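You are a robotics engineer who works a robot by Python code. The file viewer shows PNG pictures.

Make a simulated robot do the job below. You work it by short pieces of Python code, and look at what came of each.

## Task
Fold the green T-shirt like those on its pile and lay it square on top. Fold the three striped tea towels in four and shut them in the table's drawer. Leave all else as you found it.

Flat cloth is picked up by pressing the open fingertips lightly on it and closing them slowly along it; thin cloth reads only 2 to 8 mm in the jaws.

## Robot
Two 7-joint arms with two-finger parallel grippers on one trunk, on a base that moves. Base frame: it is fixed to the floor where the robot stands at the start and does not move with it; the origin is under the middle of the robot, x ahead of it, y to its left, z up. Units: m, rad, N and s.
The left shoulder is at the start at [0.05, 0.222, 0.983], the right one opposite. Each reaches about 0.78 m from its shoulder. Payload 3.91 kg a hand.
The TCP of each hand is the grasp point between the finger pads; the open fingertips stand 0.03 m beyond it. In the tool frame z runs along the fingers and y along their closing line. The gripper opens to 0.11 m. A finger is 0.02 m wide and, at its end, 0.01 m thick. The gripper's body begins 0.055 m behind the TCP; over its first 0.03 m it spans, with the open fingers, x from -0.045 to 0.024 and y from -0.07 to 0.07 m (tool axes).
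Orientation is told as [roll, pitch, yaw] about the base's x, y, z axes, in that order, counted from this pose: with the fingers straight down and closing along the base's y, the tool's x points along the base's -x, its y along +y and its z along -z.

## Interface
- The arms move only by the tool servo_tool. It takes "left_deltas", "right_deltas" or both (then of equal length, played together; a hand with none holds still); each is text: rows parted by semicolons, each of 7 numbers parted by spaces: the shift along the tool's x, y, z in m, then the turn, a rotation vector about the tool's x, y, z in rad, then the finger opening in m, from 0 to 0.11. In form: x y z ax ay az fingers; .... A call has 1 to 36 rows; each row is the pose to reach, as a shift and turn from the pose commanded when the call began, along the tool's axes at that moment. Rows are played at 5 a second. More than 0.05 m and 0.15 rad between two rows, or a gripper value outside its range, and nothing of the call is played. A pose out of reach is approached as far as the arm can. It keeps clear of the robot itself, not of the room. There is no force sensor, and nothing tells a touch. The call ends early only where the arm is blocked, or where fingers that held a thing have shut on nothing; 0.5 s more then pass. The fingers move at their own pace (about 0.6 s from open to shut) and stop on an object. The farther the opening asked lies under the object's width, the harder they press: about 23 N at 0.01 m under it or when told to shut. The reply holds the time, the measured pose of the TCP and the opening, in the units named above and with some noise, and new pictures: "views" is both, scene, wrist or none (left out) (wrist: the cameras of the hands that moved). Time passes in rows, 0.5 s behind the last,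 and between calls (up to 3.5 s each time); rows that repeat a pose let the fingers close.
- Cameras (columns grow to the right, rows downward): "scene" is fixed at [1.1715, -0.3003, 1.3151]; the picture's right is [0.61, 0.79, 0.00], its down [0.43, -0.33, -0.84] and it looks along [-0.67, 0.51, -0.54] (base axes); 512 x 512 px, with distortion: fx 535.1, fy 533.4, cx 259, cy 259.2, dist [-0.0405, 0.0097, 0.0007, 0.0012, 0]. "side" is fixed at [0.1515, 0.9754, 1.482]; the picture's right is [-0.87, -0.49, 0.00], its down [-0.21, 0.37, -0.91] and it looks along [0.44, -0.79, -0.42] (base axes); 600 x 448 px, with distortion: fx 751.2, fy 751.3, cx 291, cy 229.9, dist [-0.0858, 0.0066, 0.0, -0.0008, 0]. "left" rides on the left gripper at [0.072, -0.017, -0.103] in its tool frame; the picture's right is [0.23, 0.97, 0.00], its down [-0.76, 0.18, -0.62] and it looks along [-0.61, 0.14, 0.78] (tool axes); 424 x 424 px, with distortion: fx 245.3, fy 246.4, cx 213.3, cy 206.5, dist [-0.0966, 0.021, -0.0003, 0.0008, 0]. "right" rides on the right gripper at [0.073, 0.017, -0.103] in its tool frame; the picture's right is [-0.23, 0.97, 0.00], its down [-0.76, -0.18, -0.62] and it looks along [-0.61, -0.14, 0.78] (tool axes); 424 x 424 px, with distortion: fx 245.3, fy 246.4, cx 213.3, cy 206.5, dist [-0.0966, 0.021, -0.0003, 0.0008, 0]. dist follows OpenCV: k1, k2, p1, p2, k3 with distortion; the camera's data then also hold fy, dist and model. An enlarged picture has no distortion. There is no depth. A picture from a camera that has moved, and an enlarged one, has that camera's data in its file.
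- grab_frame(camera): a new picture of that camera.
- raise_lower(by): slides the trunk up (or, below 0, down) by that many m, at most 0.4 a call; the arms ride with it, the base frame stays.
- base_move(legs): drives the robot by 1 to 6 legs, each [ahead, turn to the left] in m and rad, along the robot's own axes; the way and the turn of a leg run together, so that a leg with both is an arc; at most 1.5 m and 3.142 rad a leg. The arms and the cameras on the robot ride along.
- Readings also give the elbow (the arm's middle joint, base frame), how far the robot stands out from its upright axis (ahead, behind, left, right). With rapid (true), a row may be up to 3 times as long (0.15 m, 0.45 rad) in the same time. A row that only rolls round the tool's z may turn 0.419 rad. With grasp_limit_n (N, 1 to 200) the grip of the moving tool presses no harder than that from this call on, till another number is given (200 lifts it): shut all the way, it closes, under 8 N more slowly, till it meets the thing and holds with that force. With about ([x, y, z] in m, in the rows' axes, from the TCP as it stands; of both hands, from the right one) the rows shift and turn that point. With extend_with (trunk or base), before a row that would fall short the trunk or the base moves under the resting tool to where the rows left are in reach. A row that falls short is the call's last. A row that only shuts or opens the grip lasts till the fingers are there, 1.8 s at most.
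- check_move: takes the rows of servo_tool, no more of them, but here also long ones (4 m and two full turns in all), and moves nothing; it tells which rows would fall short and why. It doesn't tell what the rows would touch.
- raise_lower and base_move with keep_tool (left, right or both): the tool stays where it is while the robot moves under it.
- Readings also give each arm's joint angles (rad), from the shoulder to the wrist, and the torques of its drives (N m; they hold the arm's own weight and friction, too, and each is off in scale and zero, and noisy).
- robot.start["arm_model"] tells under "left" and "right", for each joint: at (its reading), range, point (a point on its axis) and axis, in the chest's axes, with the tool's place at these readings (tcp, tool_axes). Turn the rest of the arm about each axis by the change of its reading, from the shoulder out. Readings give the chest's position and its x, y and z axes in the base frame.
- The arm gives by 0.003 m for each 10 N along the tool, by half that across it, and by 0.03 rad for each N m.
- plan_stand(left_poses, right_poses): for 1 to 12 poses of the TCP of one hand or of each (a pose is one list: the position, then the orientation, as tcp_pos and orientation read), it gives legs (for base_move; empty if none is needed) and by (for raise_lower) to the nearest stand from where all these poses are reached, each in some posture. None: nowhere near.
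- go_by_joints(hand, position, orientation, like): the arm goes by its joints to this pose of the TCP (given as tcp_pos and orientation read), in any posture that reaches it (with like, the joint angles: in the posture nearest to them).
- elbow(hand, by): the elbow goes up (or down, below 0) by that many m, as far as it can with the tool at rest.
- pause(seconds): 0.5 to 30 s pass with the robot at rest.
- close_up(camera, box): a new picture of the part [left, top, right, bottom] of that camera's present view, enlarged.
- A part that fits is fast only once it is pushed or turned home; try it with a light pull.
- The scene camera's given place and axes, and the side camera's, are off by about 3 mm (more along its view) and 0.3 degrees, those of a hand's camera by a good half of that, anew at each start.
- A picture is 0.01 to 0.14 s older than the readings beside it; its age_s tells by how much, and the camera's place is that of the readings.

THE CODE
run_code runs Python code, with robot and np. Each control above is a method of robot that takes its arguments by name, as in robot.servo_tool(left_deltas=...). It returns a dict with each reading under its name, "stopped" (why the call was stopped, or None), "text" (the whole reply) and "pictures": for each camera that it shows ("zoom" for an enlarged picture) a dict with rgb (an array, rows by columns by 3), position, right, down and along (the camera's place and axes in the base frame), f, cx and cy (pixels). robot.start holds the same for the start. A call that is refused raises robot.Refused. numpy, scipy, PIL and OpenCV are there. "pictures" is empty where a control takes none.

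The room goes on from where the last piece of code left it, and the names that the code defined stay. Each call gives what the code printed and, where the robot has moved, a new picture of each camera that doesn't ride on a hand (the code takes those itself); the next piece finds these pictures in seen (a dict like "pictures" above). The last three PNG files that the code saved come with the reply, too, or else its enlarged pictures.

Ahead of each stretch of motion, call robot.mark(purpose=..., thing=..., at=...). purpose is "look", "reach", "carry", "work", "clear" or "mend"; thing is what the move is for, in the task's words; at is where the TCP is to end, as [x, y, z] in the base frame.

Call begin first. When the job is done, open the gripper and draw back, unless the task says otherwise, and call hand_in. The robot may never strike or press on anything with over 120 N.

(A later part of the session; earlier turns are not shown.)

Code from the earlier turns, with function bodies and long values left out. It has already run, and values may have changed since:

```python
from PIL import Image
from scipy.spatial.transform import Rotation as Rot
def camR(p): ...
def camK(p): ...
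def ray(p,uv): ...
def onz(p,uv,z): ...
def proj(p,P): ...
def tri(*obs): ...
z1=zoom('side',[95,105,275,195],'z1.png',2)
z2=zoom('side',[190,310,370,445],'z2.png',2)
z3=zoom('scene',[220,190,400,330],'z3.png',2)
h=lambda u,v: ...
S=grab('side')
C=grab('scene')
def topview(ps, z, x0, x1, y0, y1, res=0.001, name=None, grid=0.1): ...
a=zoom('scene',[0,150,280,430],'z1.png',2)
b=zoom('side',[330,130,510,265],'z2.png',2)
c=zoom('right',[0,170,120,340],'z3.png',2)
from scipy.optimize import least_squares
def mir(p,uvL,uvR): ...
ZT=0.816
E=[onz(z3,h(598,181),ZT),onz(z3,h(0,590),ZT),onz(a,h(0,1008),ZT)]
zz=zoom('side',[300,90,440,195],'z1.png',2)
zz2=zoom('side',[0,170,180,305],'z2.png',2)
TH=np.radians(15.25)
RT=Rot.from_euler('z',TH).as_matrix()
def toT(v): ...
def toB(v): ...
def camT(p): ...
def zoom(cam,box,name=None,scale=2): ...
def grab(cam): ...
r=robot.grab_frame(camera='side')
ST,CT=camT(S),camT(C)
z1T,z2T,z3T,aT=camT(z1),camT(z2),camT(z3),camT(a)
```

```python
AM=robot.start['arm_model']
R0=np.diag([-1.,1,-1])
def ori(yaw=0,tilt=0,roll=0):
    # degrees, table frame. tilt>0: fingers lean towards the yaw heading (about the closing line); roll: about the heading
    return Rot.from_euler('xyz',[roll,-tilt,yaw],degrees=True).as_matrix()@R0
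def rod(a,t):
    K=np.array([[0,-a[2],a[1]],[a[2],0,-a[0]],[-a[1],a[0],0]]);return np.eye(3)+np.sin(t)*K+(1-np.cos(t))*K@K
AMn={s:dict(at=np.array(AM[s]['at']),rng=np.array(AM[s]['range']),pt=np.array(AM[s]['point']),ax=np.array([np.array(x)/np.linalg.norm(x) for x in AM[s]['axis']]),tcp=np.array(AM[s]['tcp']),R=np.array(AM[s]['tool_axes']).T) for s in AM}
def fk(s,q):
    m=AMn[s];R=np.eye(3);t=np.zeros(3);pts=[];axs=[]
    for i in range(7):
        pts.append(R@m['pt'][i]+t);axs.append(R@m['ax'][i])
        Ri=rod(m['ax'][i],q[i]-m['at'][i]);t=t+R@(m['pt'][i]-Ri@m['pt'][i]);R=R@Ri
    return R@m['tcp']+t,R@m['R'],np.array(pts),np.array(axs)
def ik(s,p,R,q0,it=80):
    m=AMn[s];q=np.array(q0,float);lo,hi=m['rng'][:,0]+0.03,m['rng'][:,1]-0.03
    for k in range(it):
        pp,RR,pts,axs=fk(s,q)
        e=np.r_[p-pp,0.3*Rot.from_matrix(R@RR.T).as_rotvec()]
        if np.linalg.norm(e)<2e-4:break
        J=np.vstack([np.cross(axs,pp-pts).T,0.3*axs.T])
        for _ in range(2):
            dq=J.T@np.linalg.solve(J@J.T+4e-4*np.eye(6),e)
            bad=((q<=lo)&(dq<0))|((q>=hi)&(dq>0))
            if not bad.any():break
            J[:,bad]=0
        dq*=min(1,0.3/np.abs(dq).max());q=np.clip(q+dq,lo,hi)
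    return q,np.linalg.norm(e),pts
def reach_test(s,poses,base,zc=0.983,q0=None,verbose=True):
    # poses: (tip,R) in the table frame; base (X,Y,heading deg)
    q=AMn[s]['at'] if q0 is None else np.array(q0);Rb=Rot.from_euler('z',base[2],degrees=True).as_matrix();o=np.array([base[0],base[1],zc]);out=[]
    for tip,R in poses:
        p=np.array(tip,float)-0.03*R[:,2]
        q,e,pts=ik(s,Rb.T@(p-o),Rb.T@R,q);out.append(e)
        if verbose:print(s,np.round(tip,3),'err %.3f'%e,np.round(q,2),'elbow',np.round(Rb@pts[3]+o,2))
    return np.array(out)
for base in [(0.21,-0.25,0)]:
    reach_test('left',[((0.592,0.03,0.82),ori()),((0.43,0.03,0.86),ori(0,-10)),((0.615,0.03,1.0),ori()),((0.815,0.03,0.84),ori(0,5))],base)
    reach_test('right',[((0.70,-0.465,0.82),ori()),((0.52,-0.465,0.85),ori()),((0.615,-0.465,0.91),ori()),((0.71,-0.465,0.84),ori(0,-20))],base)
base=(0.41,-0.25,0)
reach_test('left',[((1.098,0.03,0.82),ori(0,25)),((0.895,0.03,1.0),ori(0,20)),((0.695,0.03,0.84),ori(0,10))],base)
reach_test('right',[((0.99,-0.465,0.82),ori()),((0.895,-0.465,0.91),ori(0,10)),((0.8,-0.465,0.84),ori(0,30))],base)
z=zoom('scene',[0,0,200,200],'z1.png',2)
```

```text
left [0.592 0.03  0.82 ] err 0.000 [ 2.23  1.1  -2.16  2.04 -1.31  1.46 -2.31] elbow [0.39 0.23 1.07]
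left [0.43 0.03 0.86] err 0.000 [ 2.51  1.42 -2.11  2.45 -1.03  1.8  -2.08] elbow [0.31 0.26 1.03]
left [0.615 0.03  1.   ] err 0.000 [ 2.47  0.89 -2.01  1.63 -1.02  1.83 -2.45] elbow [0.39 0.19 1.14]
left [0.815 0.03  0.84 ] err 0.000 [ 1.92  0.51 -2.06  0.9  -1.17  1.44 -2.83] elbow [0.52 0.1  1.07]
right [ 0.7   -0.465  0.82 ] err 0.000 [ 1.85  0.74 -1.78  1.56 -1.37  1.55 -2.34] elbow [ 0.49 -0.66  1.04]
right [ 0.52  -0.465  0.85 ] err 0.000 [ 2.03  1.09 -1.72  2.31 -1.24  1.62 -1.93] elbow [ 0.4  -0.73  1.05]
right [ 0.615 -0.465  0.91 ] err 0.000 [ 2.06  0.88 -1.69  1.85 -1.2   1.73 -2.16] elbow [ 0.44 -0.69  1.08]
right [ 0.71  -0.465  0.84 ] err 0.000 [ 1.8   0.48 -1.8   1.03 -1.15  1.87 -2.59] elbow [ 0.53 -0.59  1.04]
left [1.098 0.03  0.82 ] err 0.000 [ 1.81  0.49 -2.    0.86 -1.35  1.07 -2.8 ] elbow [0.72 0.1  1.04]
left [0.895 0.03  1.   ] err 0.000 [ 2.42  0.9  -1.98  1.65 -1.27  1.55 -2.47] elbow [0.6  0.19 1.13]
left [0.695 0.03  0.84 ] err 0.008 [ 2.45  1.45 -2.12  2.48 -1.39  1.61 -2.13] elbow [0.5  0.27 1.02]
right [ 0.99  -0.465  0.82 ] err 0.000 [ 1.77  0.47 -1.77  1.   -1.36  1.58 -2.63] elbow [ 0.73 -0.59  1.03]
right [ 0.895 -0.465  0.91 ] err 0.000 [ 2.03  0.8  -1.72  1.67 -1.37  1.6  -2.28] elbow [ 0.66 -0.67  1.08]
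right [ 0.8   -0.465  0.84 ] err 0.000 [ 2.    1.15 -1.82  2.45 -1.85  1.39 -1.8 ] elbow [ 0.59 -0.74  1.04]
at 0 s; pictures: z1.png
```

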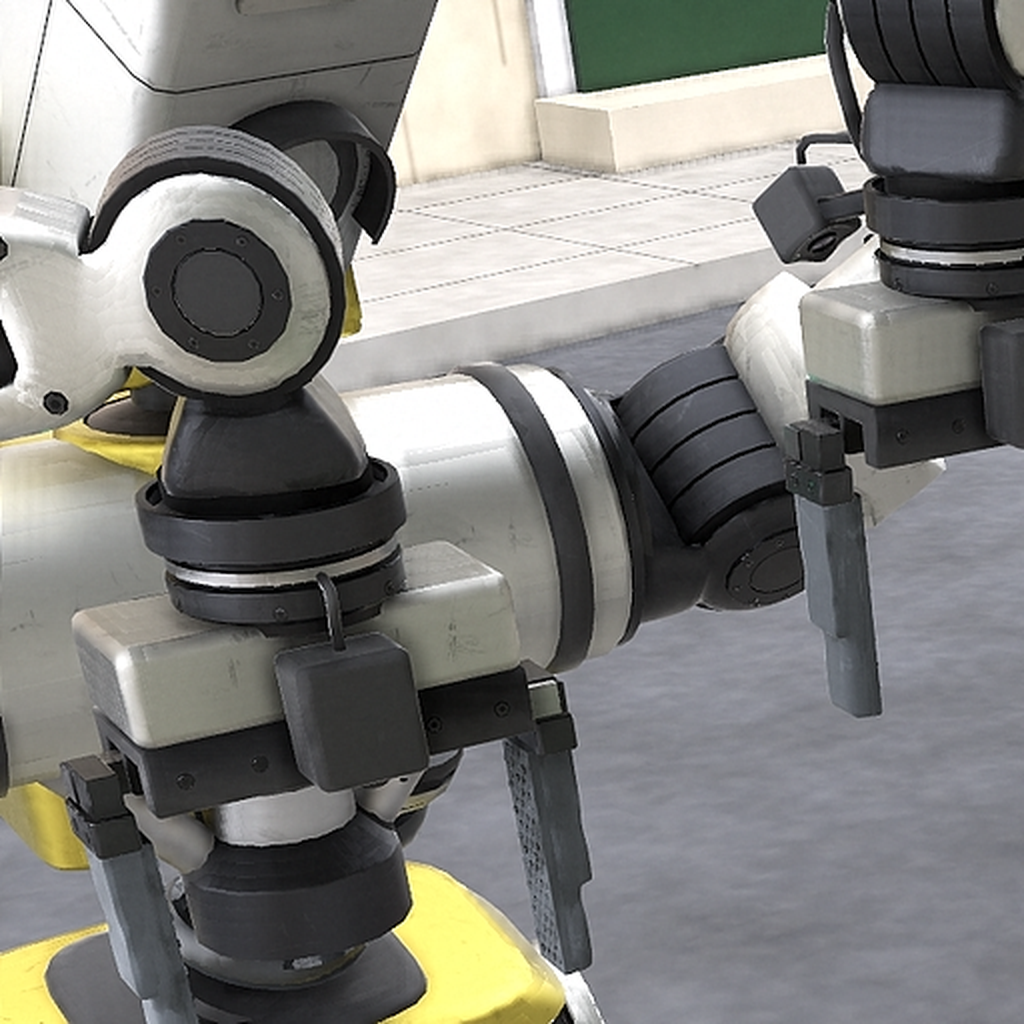

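```python
ST_={'r':robot.start}
def rd(r=None):
    if r is not None: ST_['r']=r
    return ST_['r']
def meas(s,r=None):
    r=rd() if r is None else r
    p=toT(r[s+'_tcp_pos']);R=RT.T@Rot.from_euler('xyz',r[s+'_orientation']).as_matrix()@R0
    return p,R
def basepose(r=None):
    r=rd() if r is None else r
    x,y,hd=r['robot x, y, heading'];p=toT([x,y,0]);return np.array([p[0],p[1],np.degrees(hd-TH)])
def status(r=None):
    r=rd(r)
    for s in ['left','right']:
        p,R=meas(s,r);e=Rot.from_matrix(R@R0).as_euler('xyz',degrees=True)
        print(s,'tip',np.round(p+0.03*R[:,2],4),'yaw/tilt/roll',np.round([e[2],-e[1],e[0]],1),'w',r[s+'_width'],'q',np.round(r[s+'_joint angles'],2),'elb',np.round(toT(r[s+'_elbow']),2))
    print('t',r['time'],'base',basepose(r),'chest z',r['chest position'][2],'stopped:',r['stopped'])
CMD={}
def sync(r=None):
    for s in ['left','right']:
        p,R=meas(s,r);CMD[s]=[p,R,CMD[s][2] if s in CMD else 0.11]
def arc_end(st,legs):
    x,y,t=st[0],st[1],np.radians(st[2])
    for l,a_ in legs:
        c_=l*np.sinc(a_/2/np.pi);x+=c_*np.cos(t+a_/2);y+=c_*np.sin(t+a_/2);t+=a_
    return np.array([x,y,np.degrees(t)])
def two_arcs(goal,init=(0.2,0,0)):
    st=basepose()
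    f=lambda q:(arc_end(st,[(q[0],q[1]),(q[0],q[2])])-goal)*[1,1,0.01]
    q=least_squares(f,init).x;return [[round(q[0],4),round(q[1],4)],[round(q[0],4),round(q[2],4)]]
def mark(purpose,thing,tipT):
    robot.mark(purpose=purpose,thing=thing,at=[round(float(v),3) for v in toB(tipT)])
legs=two_arcs(np.array([0.28,-0.25,0]));print(legs)
mark('reach','green T-shirt',[0.65,-0.08,1.02])
r=robot.base_move(legs=legs);status(r);sync();print(r['text'])
L=grab('left');Rr=grab('right')
Image.fromarray(np.hstack([L['rgb'],Rr['rgb']])).resize((1696,848),Image.LANCZOS).save('w.png')
```

```text
[[np.float64(0.2019), np.float64(-1.0667)], [np.float64(0.2019), np.float64(1.3318)]]
left tip [ 0.6499 -0.0833  0.9922] yaw/tilt/roll [0.7 0.1 0. ] w 0.11 q [ 2.46  0.72 -1.91  1.81 -0.88  1.7  -2.12] elb [0.49 0.15 1.16]
right tip [ 0.6832 -0.3312  0.945 ] yaw/tilt/roll [ 0.6 -0.   0. ] w 0.11 q [ 2.1   0.48 -1.63  1.7  -1.08  1.7  -1.9 ] elb [ 0.58 -0.6   1.12]
t 6.5 base [ 0.2841 -0.2581  0.449 ] chest z 0.9827 stopped: None
time: 6.5
left_tcp_pos: [0.6489, 0.0906, 1.0222]
left_orientation: [0.0, -0.002, 0.279]
left_width: 0.11
left_joint angles: [2.461, 0.723, -1.908, 1.81, -0.88, 1.7, -2.121]
left_joint torques: [9.05, -2.48, 4.49, -3.52, -0.01, 0.01, 0.04]
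left_elbow: [0.429, 0.271, 1.162]
right_tcp_pos: [0.7463, -0.1398, 0.975]
right_orientation: [0.0, 0.0, 0.276]
right_width: 0.11
right_joint angles: [2.1, 0.475, -1.627, 1.698, -1.08, 1.696, -1.901]
right_joint torques: [13.28, -0.36, 4.75, -1.69, -0.04, -0.08, 0.02]
right_elbow: [0.713, -0.423, 1.12]
trunk travel left (down, up): [-0.225, 0.258]
robot x, y, heading: [0.342, -0.1743, 0.274]
stands out: [0.44, 0.29, 0.47, 0.4]
chest position: [0.344, -0.1739, 0.9827]
chest axes: [[0.9617, 0.2739, 0.0001], [-0.2739, 0.9617, 0.0001], [0.0, -0.0001, 1.0]]
at 6 s; pictures: scene, side, w.png
```

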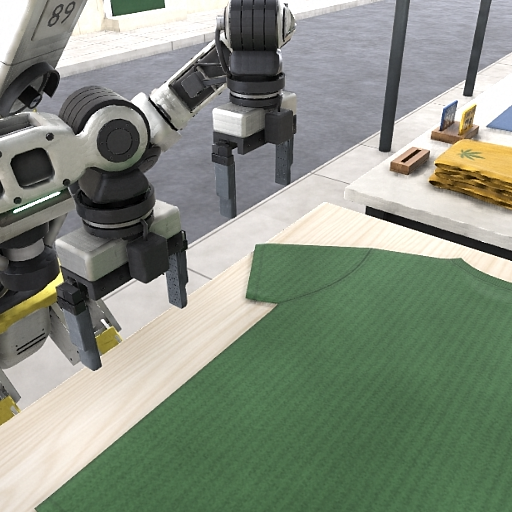

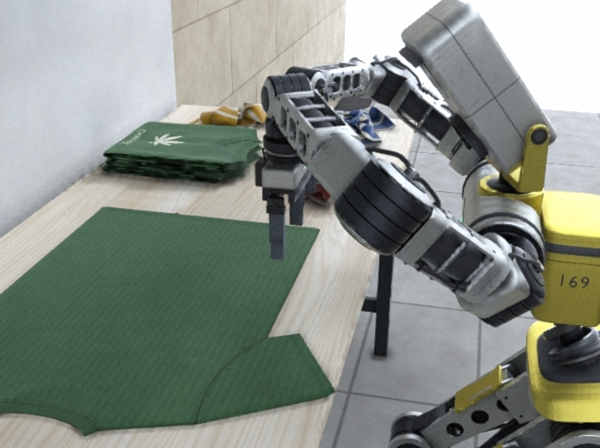

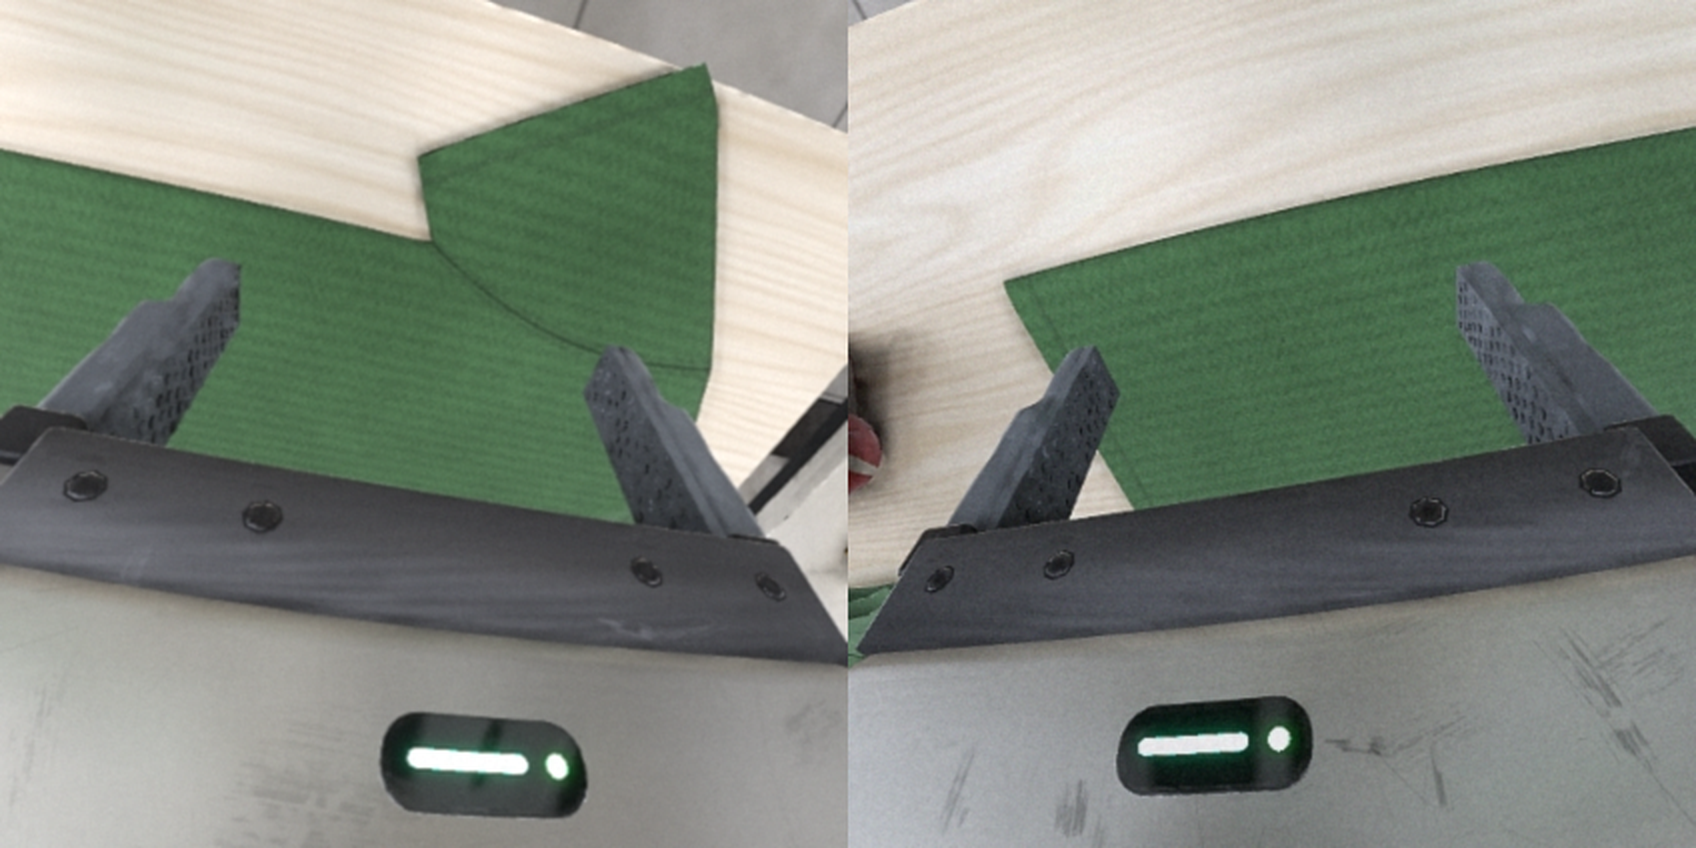

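```python
L0=camT({**robot.start['pictures'].get('left',L)}) if False else None
zl=zoom('left',[190,10,380,200],'z1.png',2)
zs=zoom('scene',[30,230,230,390],'z2.png',2)
zd=zoom('side',[230,170,350,280],'z3.png',2)
print(tri((L,h(419,157)),(z3T,h(145,729))), tri((L,h(419,157)),(z2T,h(729,152))))
print(tri((L,h(431,241)),(z3T,h(328,762))), tri((L,h(431,241)),(z2T,h(524,180))))
print(tri((Rr,h(1004-848,282)),(CT,(35,511))), tri((Rr,h(1004-848,282)),(ST,(319.5,229))))
def tipcorners(s,r=None):
    p,R=meas(s,r);w=(rd() if r is None else r)[s+'_width']
    return np.array([p+R@np.array([x,y,0.03]) for y in(-w/2,w/2) for x in(-0.01,0.01)])
print(proj(zs,tipcorners('right'))*2, proj(zd,tipcorners('left'))*2)
print(proj(L,tipcorners('left'))*2, proj(Rr,tipcorners('right'))*2+[848,0])
```

```text
(array([ 0.6366, -0.0911,  0.8198]), [0.0028, 0.0028]) (array([ 0.6334, -0.0932,  0.8224]), [0.0007, 0.0007])
(array([ 0.6835, -0.0719,  0.8182]), [0.003, 0.003]) (array([ 0.6803, -0.0742,  0.8191]), [0.0007, 0.0007])
(array([ 0.6865, -0.4915,  0.8166]), [0.0015, 0.0015]) (array([ 0.6837, -0.489 ,  0.8222]), [0.0004, 0.0004])
[[363.2615 776.0562]
 [297.1789 733.3458]
 [760.338  494.374 ]
 [695.755  461.5078]] [[595.4199 437.2567]
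 [696.5971 447.2229]
 [453.9005 688.7485]
 [563.6665 700.5672]]
[[249.1627 324.9449]
 [250.4523 264.0268]
 [581.2929 391.1062]
 [607.268  340.9821]] [[1123.0056  390.8163]
 [1097.4725  340.9795]
 [1454.0756  325.3801]
 [1453.0498  264.7373]]
at 6 s; pictures: z1.png, z2.png, z3.png
```

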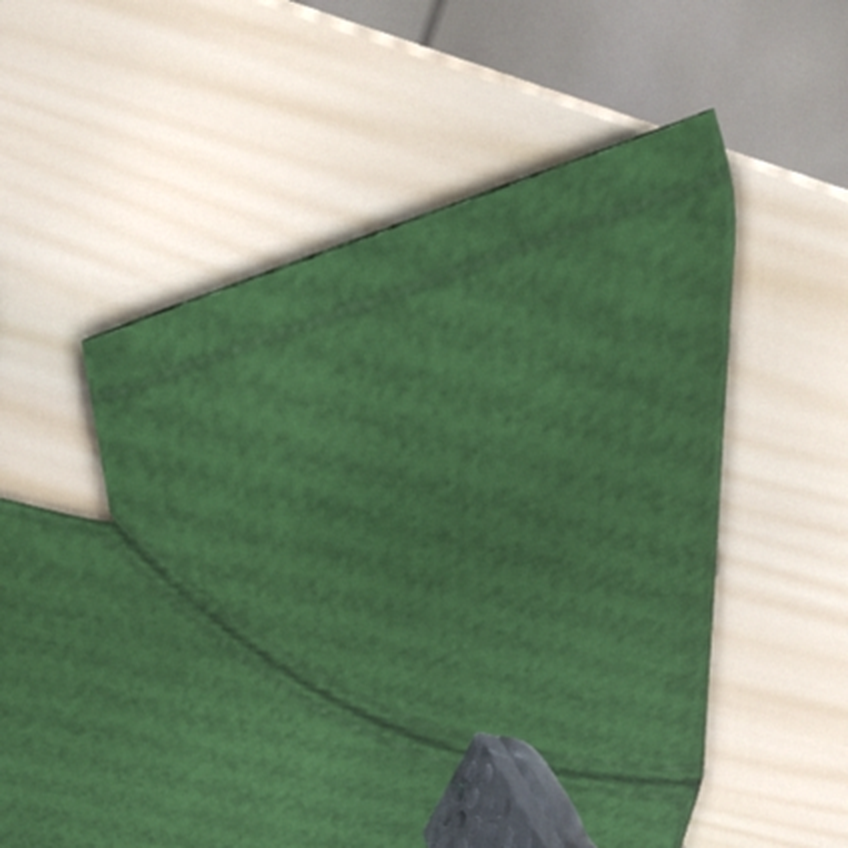

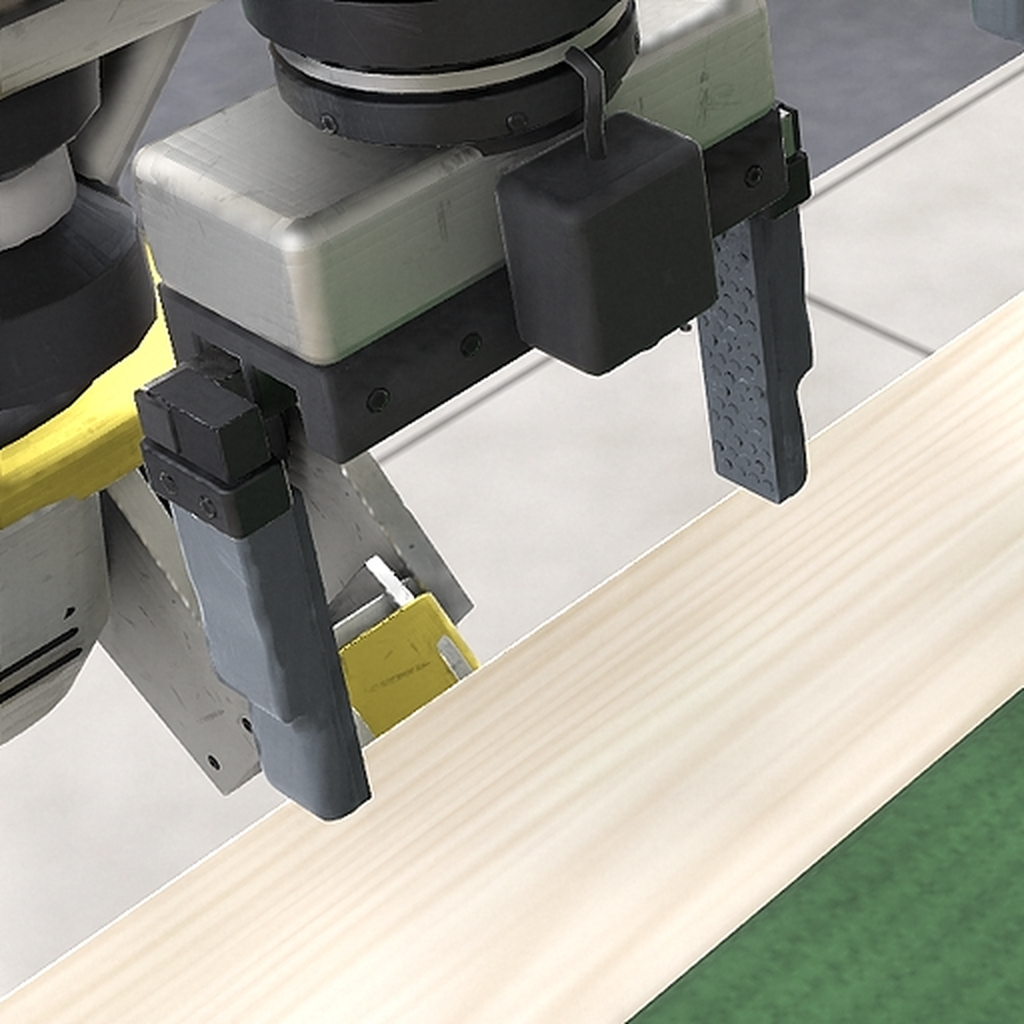

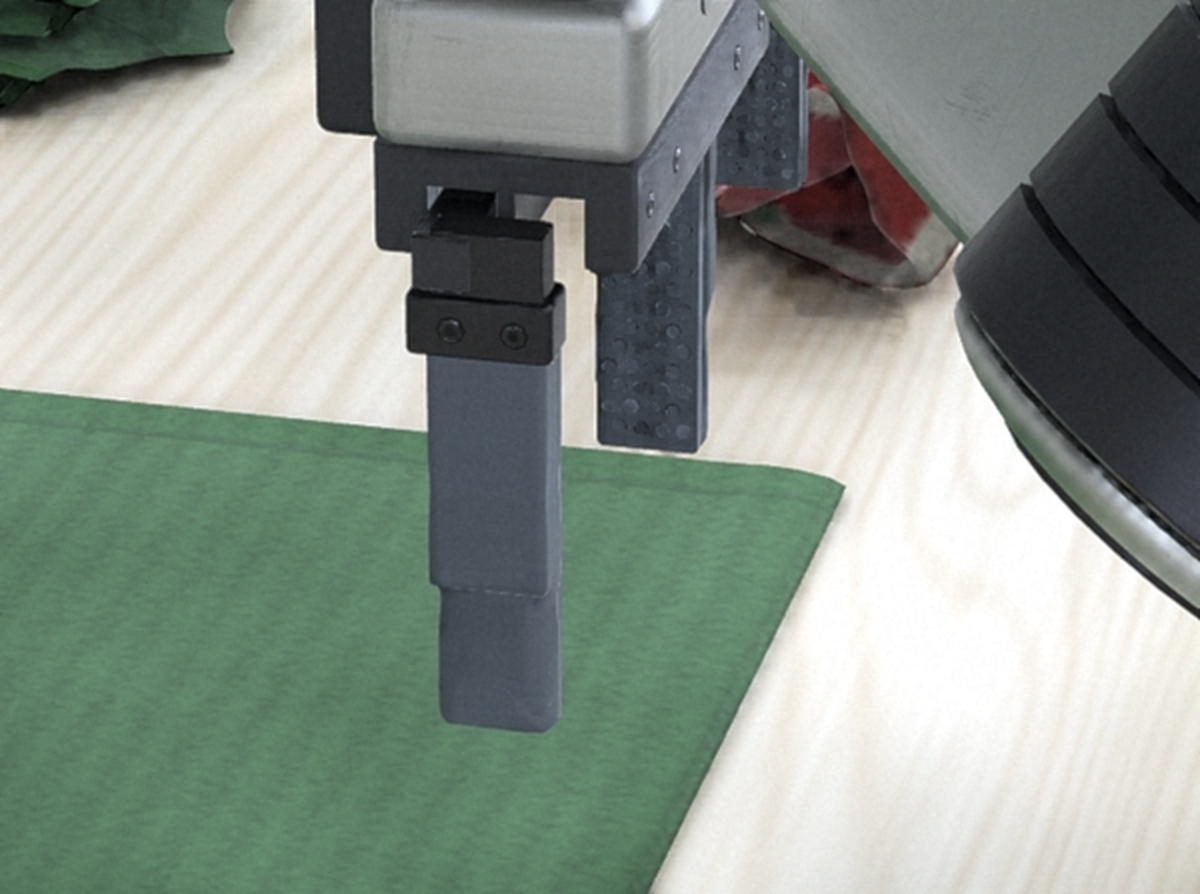

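```python
COR={k:np.zeros(6) for k in ['scene','side','left','right']}
def corr(p,c):
    # c: rotation vector + shift in camera axes of the un-zoomed camera (zoom keeps the axes)
    q=dict(p);R=camR(p);R2=Rot.from_rotvec(c[:3]).as_matrix()@R
    q['right'],q['down'],q['along']=R2;q['position']=np.array(p['position'])+R.T@c[3:];return q
tl,tr=tipcorners('left'),tipcorners('right')
known=[('scene',zs,tr[2],h(779,504)),('scene',zs,tr[3],h(715,472)),('side',zd,tl[0],h(598,444)),('side',zd,tl[1],h(699,452)),
       ('left',L,tl[0],h(240,325)),('left',L,tl[1],h(240,264)),('left',L,tl[2],h(584,391)),('left',L,tl[3],h(610,346)),
       ('right',Rr,tr[0],h(1119-848,391)),('right',Rr,tr[1],h(1094-848,345)),('right',Rr,tr[2],h(1457-848,327)),('right',Rr,tr[3],h(1457-848,266))]
free=[[('left',zl,h(83,341)),('scene',z3T,h(145,729)),('side',z2T,h(729,152))],
      [('left',zl,h(112,521)),('scene',z3T,h(328,762)),('side',z2T,h(524,180))],
      [('left',zl,h(714,110)),('scene',z3T,h(202,423)),('side',z2T,h(962,540))],
      [('left',zl,h(703,779)),('scene',z3T,h(862,444)),('side',z2T,h(48,757))],
      [('right',Rr,h(1004-848,282)),('scene',CT,(35,511)),('side',zd,h(845,487))]]
names=list(COR)
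def res(x):
    c={n:x[6*i:6*i+6] for i,n in enumerate(names)};P=x[24:].reshape(-1,3);o=[]
    for n in names:
        k=1 if n in('scene','side') else .55
        o+=list(c[n]/(k*np.array([.004,.004,.004,.0025,.0025,.004])))
    for n,p,X,uv in known:
        d=np.linalg.norm(X-p['position']);o+=list((proj(corr(p,c[n]),X[None])[0]-uv)/p['f']*d/0.001)
    for X,ob in zip(P,free):
        for n,p,uv in ob:
            d=np.linalg.norm(X-p['position']);o+=list((proj(corr(p,c[n]),X[None])[0]-uv)/p['f']*d/0.0007)
    return np.array(o)
x0=np.r_[np.zeros(24),np.concatenate([tri(*[(p,uv) for n,p,uv in ob])[0] for ob in free])]
sol=least_squares(res,x0);print(sol.x[:24].reshape(4,6),sol.x[24:].reshape(-1,3),np.abs(sol.fun).max())
for i,n in enumerate(names):COR[n]=sol.x[6*i:6*i+6]
def zoom(cam,box,name=None,scale=2):
    p=robot.close_up(camera=cam,box=[int(b) for b in box])['pictures']['zoom']
    if name:
        im=Image.fromarray(p['rgb']); im.resize((int(im.width*scale),int(im.height*scale)),Image.LANCZOS).save(name)
    q=corr(camT(p),COR[cam]);q['cam']=cam;return q
def grab(cam):
    q=corr(camT(robot.grab_frame(camera=cam)['pictures'][cam]),COR[cam]);q['cam']=cam;return q
# table edge seen from the left hand and from the scene camera
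for z in [0.81,0.815,0.82]:
    print(z,[onz(corr(zl,COR['left']),h(*uv),z)[0].round(4) for uv in[(293,0),(848,189)]],[onz(corr(zs,COR['scene']),h(*uv),z)[0].round(4) for uv in[(0,998),(1024,293)]])
```

```text
[[ 0.0001  0.0037 -0.0018 -0.0024 -0.0014  0.0055]
 [ 0.0001  0.0017 -0.0016  0.0009 -0.0011  0.0007]
 [-0.0002 -0.001   0.0001  0.0008 -0.0008  0.0032]
 [-0.0005  0.0009  0.0002  0.     -0.0007  0.0013]] [[ 0.6345 -0.0929  0.8232]
 [ 0.6805 -0.0729  0.8208]
 [ 0.5502  0.0421  0.8219]
 [ 0.7187  0.1557  0.8209]
 [ 0.6842 -0.4903  0.8198]] 1.4556715048130036
0.81 [np.float64(0.5549), np.float64(0.555)] [np.float64(0.5485), np.float64(0.549)]
0.815 [np.float64(0.5553), np.float64(0.5554)] [np.float64(0.5534), np.float64(0.554)]
0.82 [np.float64(0.5557), np.float64(0.5558)] [np.float64(0.5584), np.float64(0.5589)]
at 6 s; pictures: none, as the robot has not moved
```

```python
from scipy.interpolate import PchipInterpolator, CubicSpline
from scipy.spatial.transform import Slerp
ZT=0.817
def tipof(s): return CMD[s][0]+0.03*CMD[s][1][:,2]
def traj(s,keys,start=None):
    """keys: (rows, tip or None, R or None, width or None); gives per-row (tip,R,w), smooth through the keys"""
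    p,R,w=(tipof(s),CMD[s][1],CMD[s][2]) if start is None else start
    T=[0];P=[np.array(p,float)];Rs=[R];W=[w]
    for n,p_,R_,w_ in keys:
        T.append(T[-1]+n);P.append(P[-1] if p_ is None else np.array(p_,float));Rs.append(Rs[-1] if R_ is None else R_);W.append(W[-1] if w_ is None else w_)
    T=np.array(T,float);t=np.arange(1,T[-1]+1)
    Te=np.r_[-1,T,T[-1]+1]
    ext=lambda A:np.concatenate([A[:1],A,A[-1:]])
    Pi=PchipInterpolator(Te,ext(np.array(P)))(t)
    rr=Rot.from_matrix(np.array(Rs));ang=np.r_[0,np.cumsum((rr[1:]*rr[:-1].inv()).magnitude()+1e-6)]
    ai=np.clip(0.5*PchipInterpolator(Te,ext(ang))(t)+0.5*np.interp(t,T,ang),0,ang[-1])
    Ri=Slerp(ang,rr)(ai).as_matrix()
    return list(zip(Pi,Ri,np.interp(t,T,W)))
def rows_of(s,tr_):
    p0,Rc,_=CMD[s];out=[]
    for tip,R,w in tr_:
        p=tip-0.03*R[:,2]
        out.append(' '.join('%.5f'%v for v in np.r_[Rc.T@(p-p0),Rot.from_matrix(Rc.T@R).as_rotvec(),min(0.11,max(0,w))]))
    return '; '.join(out)
def steps(s,tr_):
    P=np.array([CMD[s][0]]+[t-0.03*R[:,2] for t,R,w in tr_]);rr=Rot.from_matrix(np.array([CMD[s][1]]+[R for t,R,w in tr_]))
    return np.linalg.norm(np.diff(P,axis=0),axis=1).max(),(rr[1:]*rr[:-1].inv()).magnitude().max()
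def pad(T):
    n=max(len(v) for v in T.values());return {s:list(v)+[v[-1]]*(n-len(v)) for s,v in T.items()},n
def check(left=None,right=None):
    T,n=pad({s:v for s,v in(('left',left),('right',right)) if v})
    print('rows',n,{s:np.round(steps(s,v),3) for s,v in T.items()})
    idx=np.unique(np.round(np.linspace(0,n-1,min(n,36))).astype(int))
    r=robot.check_move(**{s+'_deltas':rows_of(s,[v[i] for i in idx]) for s,v in T.items()});print(r['text']);return r
def play(left=None,right=None,quiet=False,**kw):
    T,n=pad({s:v for s,v in(('left',left),('right',right)) if v})
    lim=(0.15,0.45) if kw.get('rapid') else (0.05,0.15)
    for s,v in T.items():
        d,a_=steps(s,v);assert d<=lim[0] and a_<=lim[1],(s,d,a_)
    k=int(np.ceil(n/36));m=int(np.ceil(n/k))
    for i in range(0,n,m):
        r=robot.servo_tool(**{s+'_deltas':rows_of(s,v[i:i+m]) for s,v in T.items()},views='none',**kw);rd(r)
        for s,v in T.items():
            tip,R,w=v[min(i+m,n)-1];CMD[s]=[tip-0.03*R[:,2],R,w]
        if r['stopped']:
            print('STOPPED',r['text']);sync();break
    if not quiet:
        status()
        print('lag',{s:np.round(meas(s)[0]-CMD[s][0],4) for s in T})
    return r
def wrists(name='w.png',cams=('left','right')):
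    ps=[grab(c) for c in cams]
    im=np.hstack([p['rgb'][:330] for p in ps]);Image.fromarray(im).resize((im.shape[1]*2,660),Image.LANCZOS).save(name);return ps
TL=traj('left',[(7,(0.592,0.022,0.85),ori(),0.045),(4,(0.592,0.022,0.8175),None,None)])
TR=traj('right',[(7,(0.70,-0.46,0.85),ori(),0.045),(4,(0.70,-0.46,0.8175),None,None)])
check(TL,TR)
mark('reach','green T-shirt',[0.592,0.022,0.847])
r=play(TL,TR);print(r['left_joint torques'],r['right_joint torques'])
wrists();zs=zoom('scene',[200,200,320,320],'z1.png',1.6)
```

```text
rows 11 {'left': array([0.038, 0.002]), 'right': array([0.033, 0.002])}
every row is in reach
left tip [0.5915 0.0222 0.8223] yaw/tilt/roll [-0.2  0.2  0. ] w 0.0452 q [ 2.3   1.29 -2.13  2.32 -1.33  1.56 -2.18] elb [0.41 0.25 1.04]
right tip [ 0.7005 -0.46    0.8224] yaw/tilt/roll [ 0.2  0.4 -0.2] w 0.0452 q [ 1.9   0.89 -1.78  1.93 -1.37  1.54 -2.12] elb [ 0.53 -0.7   1.04]
t 8.8 base [ 0.2841 -0.2581  0.449 ] chest z 0.9834 stopped: None
lag {'left': array([-0.0006,  0.0002,  0.0048]), 'right': array([0.0003, 0.0001, 0.0049])}
[2.71, -3.67, 1.89, -0.42, -0.11, -0.29, 0.04] [7.03, -1.96, 1.83, 0.29, -0.01, -0.29, 0.07]
at 9 s; pictures: scene, side, w.png, z1.png
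```

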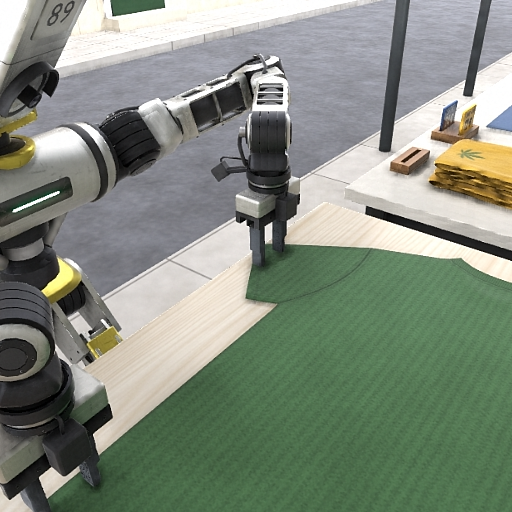

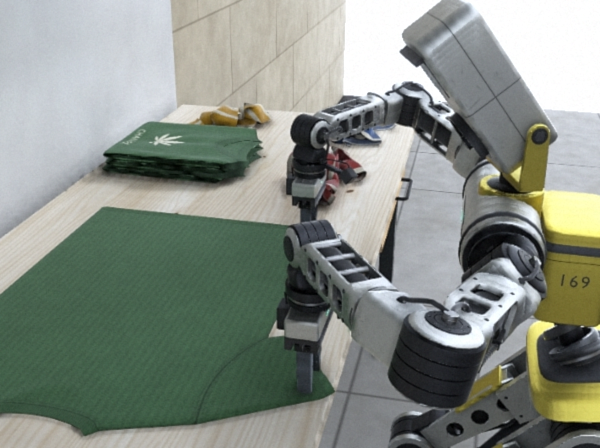

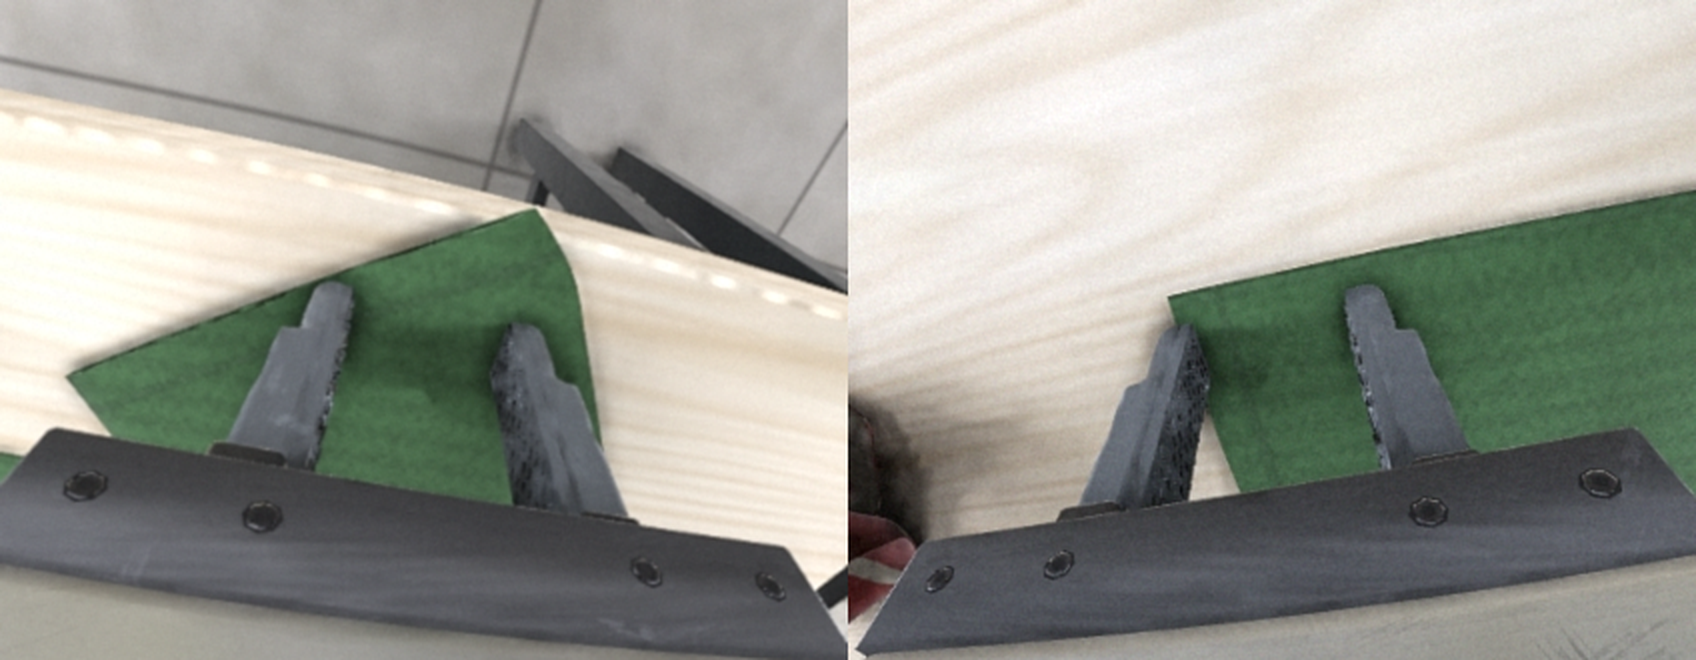

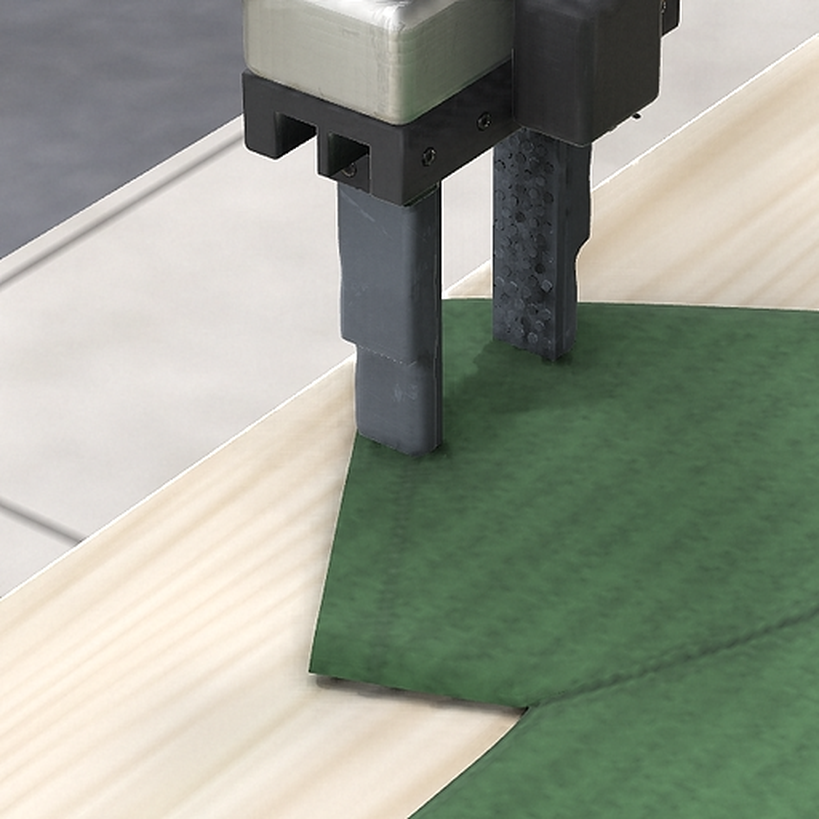

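```python
print(rd()['time'],tipof('left'),tipof('right'))
TL=traj('left',[(6,(0.592,0.019,0.819),None,0.013),(2,None,None,0.0),(2,None,None,0.0),(3,(0.585,0.019,0.85),None,None)])
TR=traj('right',[(6,(0.70,-0.449,0.819),None,0.013),(2,(0.70,-0.447,0.819),None,0.0),(2,None,None,0.0),(3,(0.693,-0.447,0.845),None,None)])
mark('work','green T-shirt',[0.585,0.019,0.88])
r=play(TL,TR)
wrists();zs=zoom('scene',[200,180,330,310],'z1.png',1.6);zd=zoom('side',[230,170,350,260],'z2.png',1.6)
```

```text
8.8 [0.592  0.022  0.8175] [ 0.7    -0.46    0.8175]
left tip [0.5851 0.0192 0.8502] yaw/tilt/roll [ 0.2 -0.2 -0.1] w 0.0039 q [ 2.4   1.28 -2.11  2.31 -1.23  1.62 -2.17] elb [0.41 0.25 1.05]
right tip [ 0.6932 -0.4468  0.8457] yaw/tilt/roll [0.  0.1 0.1] w 0.0044 q [ 1.94  0.86 -1.74  1.94 -1.31  1.59 -2.07] elb [ 0.54 -0.69  1.05]
t 17.3 base [ 0.2842 -0.2581  0.449 ] chest z 0.9826 stopped: None
lag {'left': array([0.0002, 0.0003, 0.0002]), 'right': array([0.0002, 0.0001, 0.0007])}
at 17 s; pictures: scene, side, w.png, z1.png, z2.png
```

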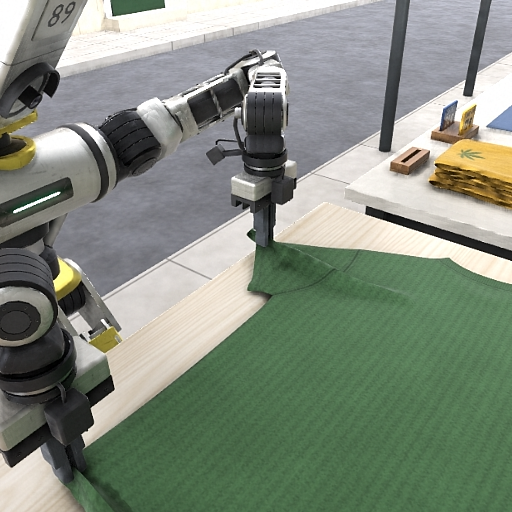

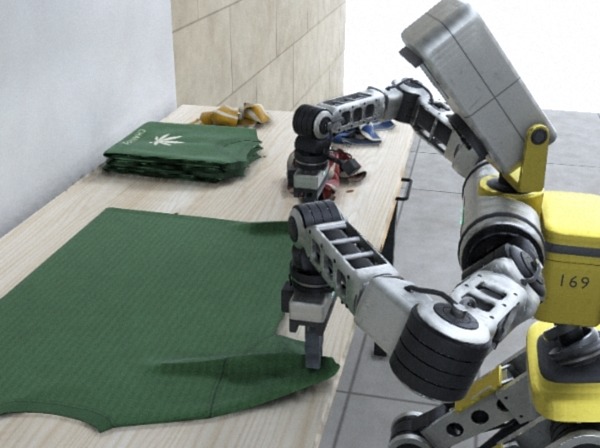

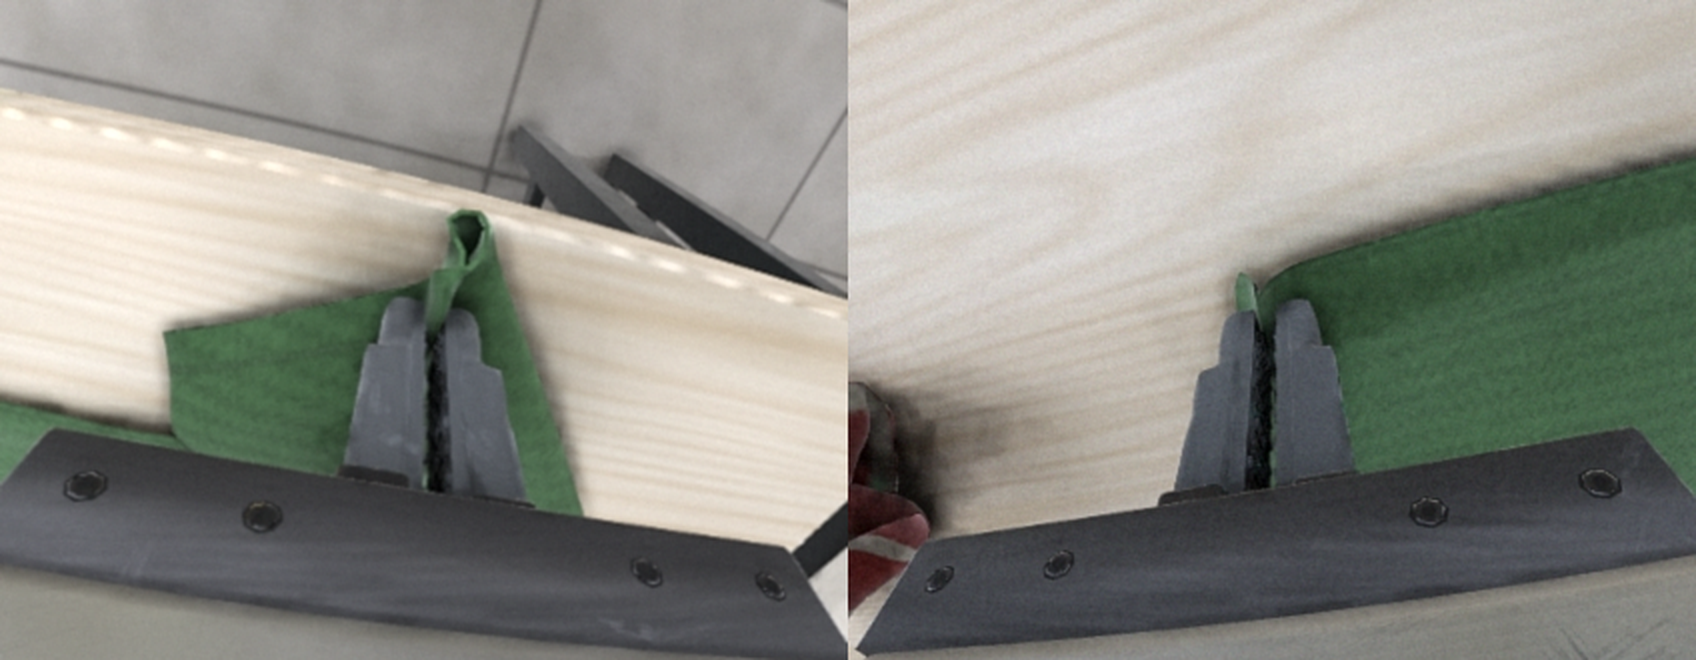

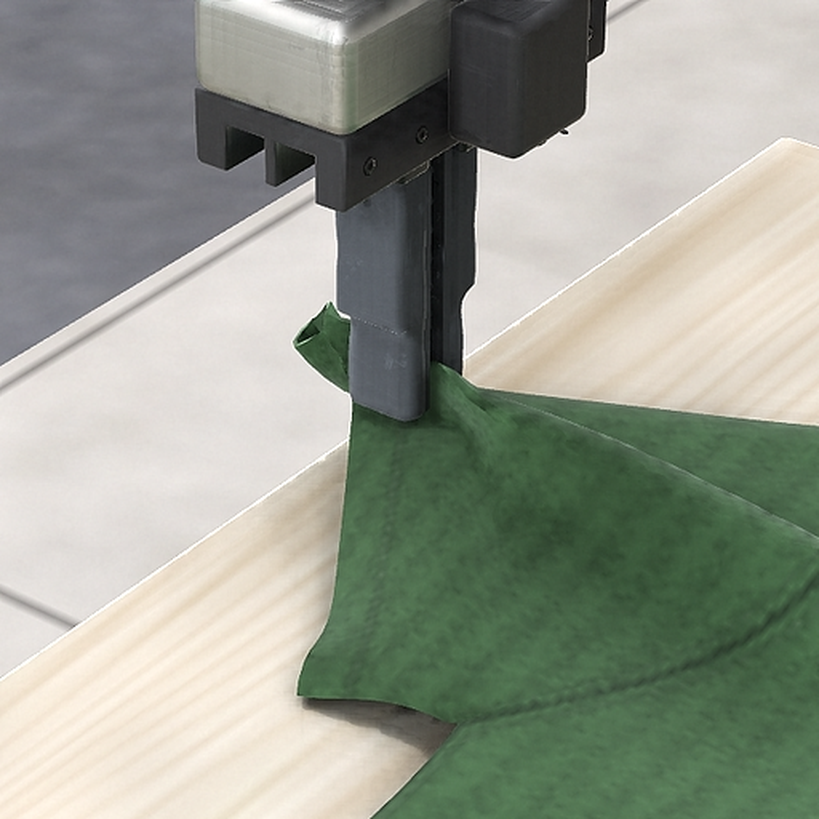

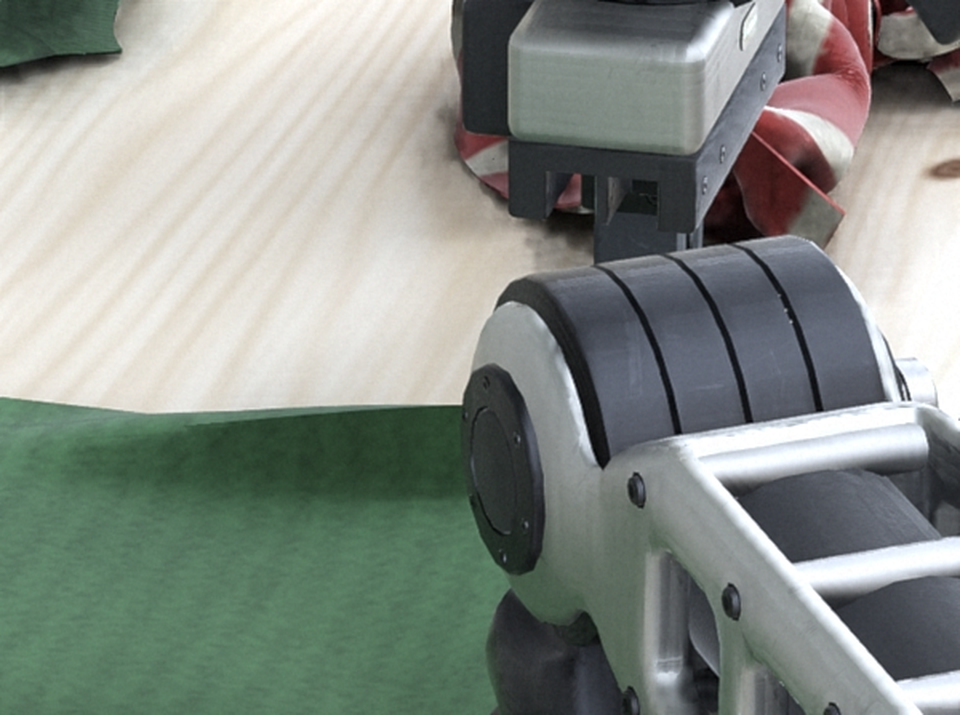

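```python
def arckeys(x0,y,r_,sgn,angs,rows,hf=0.82,zb=0.832,tilts=None):
    out=[]
    for i,(an,n) in enumerate(zip(angs,rows)):
        a_=np.radians(an);out.append((n,(x0-sgn*r_*np.cos(a_),y,zb+hf*r_*np.sin(a_)),None if tilts is None else ori(0,tilts[i]),None))
    return out
angs=[40,65,90,115,140,160,175];rows=[3,3,3,3,3,3,3]
TL=traj('left',[(6,(0.494,0.019,0.853),ori(0,-3),None)]+arckeys(0.687,0.019,0.193,1,angs,rows,tilts=[-3,0,0,0,0,0,0]))
TR=traj('right',[(6,(0.601,-0.447,0.842),ori(0,5),None)]+arckeys(0.687,-0.447,0.086,1,angs,rows,tilts=[5,0,-5,-12,-18,-24,-28]))
c_=check(TL,TR)
if 'every row' in c_['text']:
    mark('work','green T-shirt',[0.88,0.019,0.876])
    r=play(TL,TR)
    ws=wrists();C=grab('scene');S=grab('side')
    topview([S],0.825,0.5,1.3,-0.65,0.3,res=0.0012,name='t1.png');topview([C],0.825,0.5,1.3,-0.65,0.3,res=0.0012,name='t2.png')
```

```text
rows 27 {'left': array([0.039, 0.021]), 'right': array([0.023, 0.042])}
left hand would fall short: row 5, 6, 7 (row 5: joint 4 at its end (1 is at the shoulder); short by 0.018 m and 0.0 rad; another posture of the arm reaches the last pose; with extend_with the robot looks for a place from which the rows are in reach)
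at 17 s; pictures: scene, side
```

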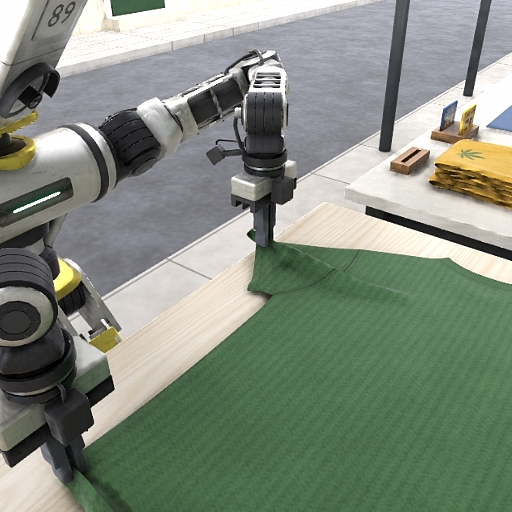

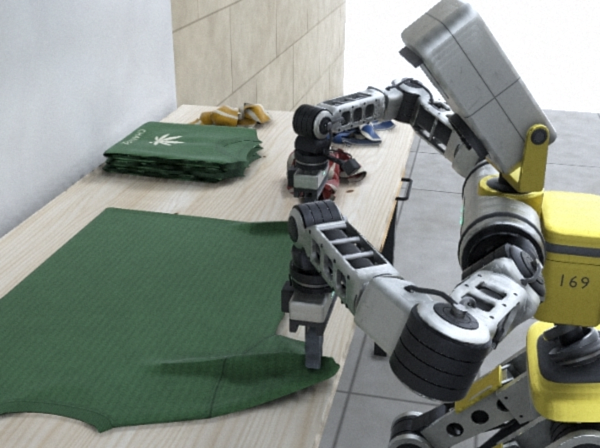

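```python
TL=traj('left',[(6,(0.494,0.019,0.853),ori(0,-14),None)]+arckeys(0.687,0.019,0.193,1,angs,rows,tilts=[-6,-3,0,0,0,0,0]))
c_=check(TL,TR)
if 'every row' in c_['text']:
    mark('work','green T-shirt',[0.88,0.019,0.876])
    r=play(TL,TR)
    ws=wrists();C=grab('scene');S=grab('side')
    topview([S],0.825,0.5,1.3,-0.65,0.3,res=0.0012,name='t1.png');topview([C],0.825,0.5,1.3,-0.65,0.3,res=0.0012,name='t2.png')
```

```text
rows 27 {'left': array([0.038, 0.049]), 'right': array([0.023, 0.042])}
every row is in reach
left tip [0.8788 0.0191 0.8454] yaw/tilt/roll [ 0.  -0.1  0.1] w 0.0039 q [ 1.89  0.45 -2.02  0.81 -1.15  1.56 -2.86] elb [0.6  0.08 1.06]
right tip [ 0.7724 -0.4468  0.8383] yaw/tilt/roll [ -0.1 -28.1  -0. ] w 0.0044 q [ 1.75  0.4  -1.77  0.94 -1.1   1.98 -2.56] elb [ 0.62 -0.58  1.03]
t 23.2 base [ 0.2842 -0.2581  0.449 ] chest z 0.9835 stopped: None
lag {'left': array([-0.0004,  0.    , -0.0004]), 'right': array([-0.0003,  0.0002,  0.0002])}
at 23 s; pictures: scene, side, w.png, t1.png, t2.png
```

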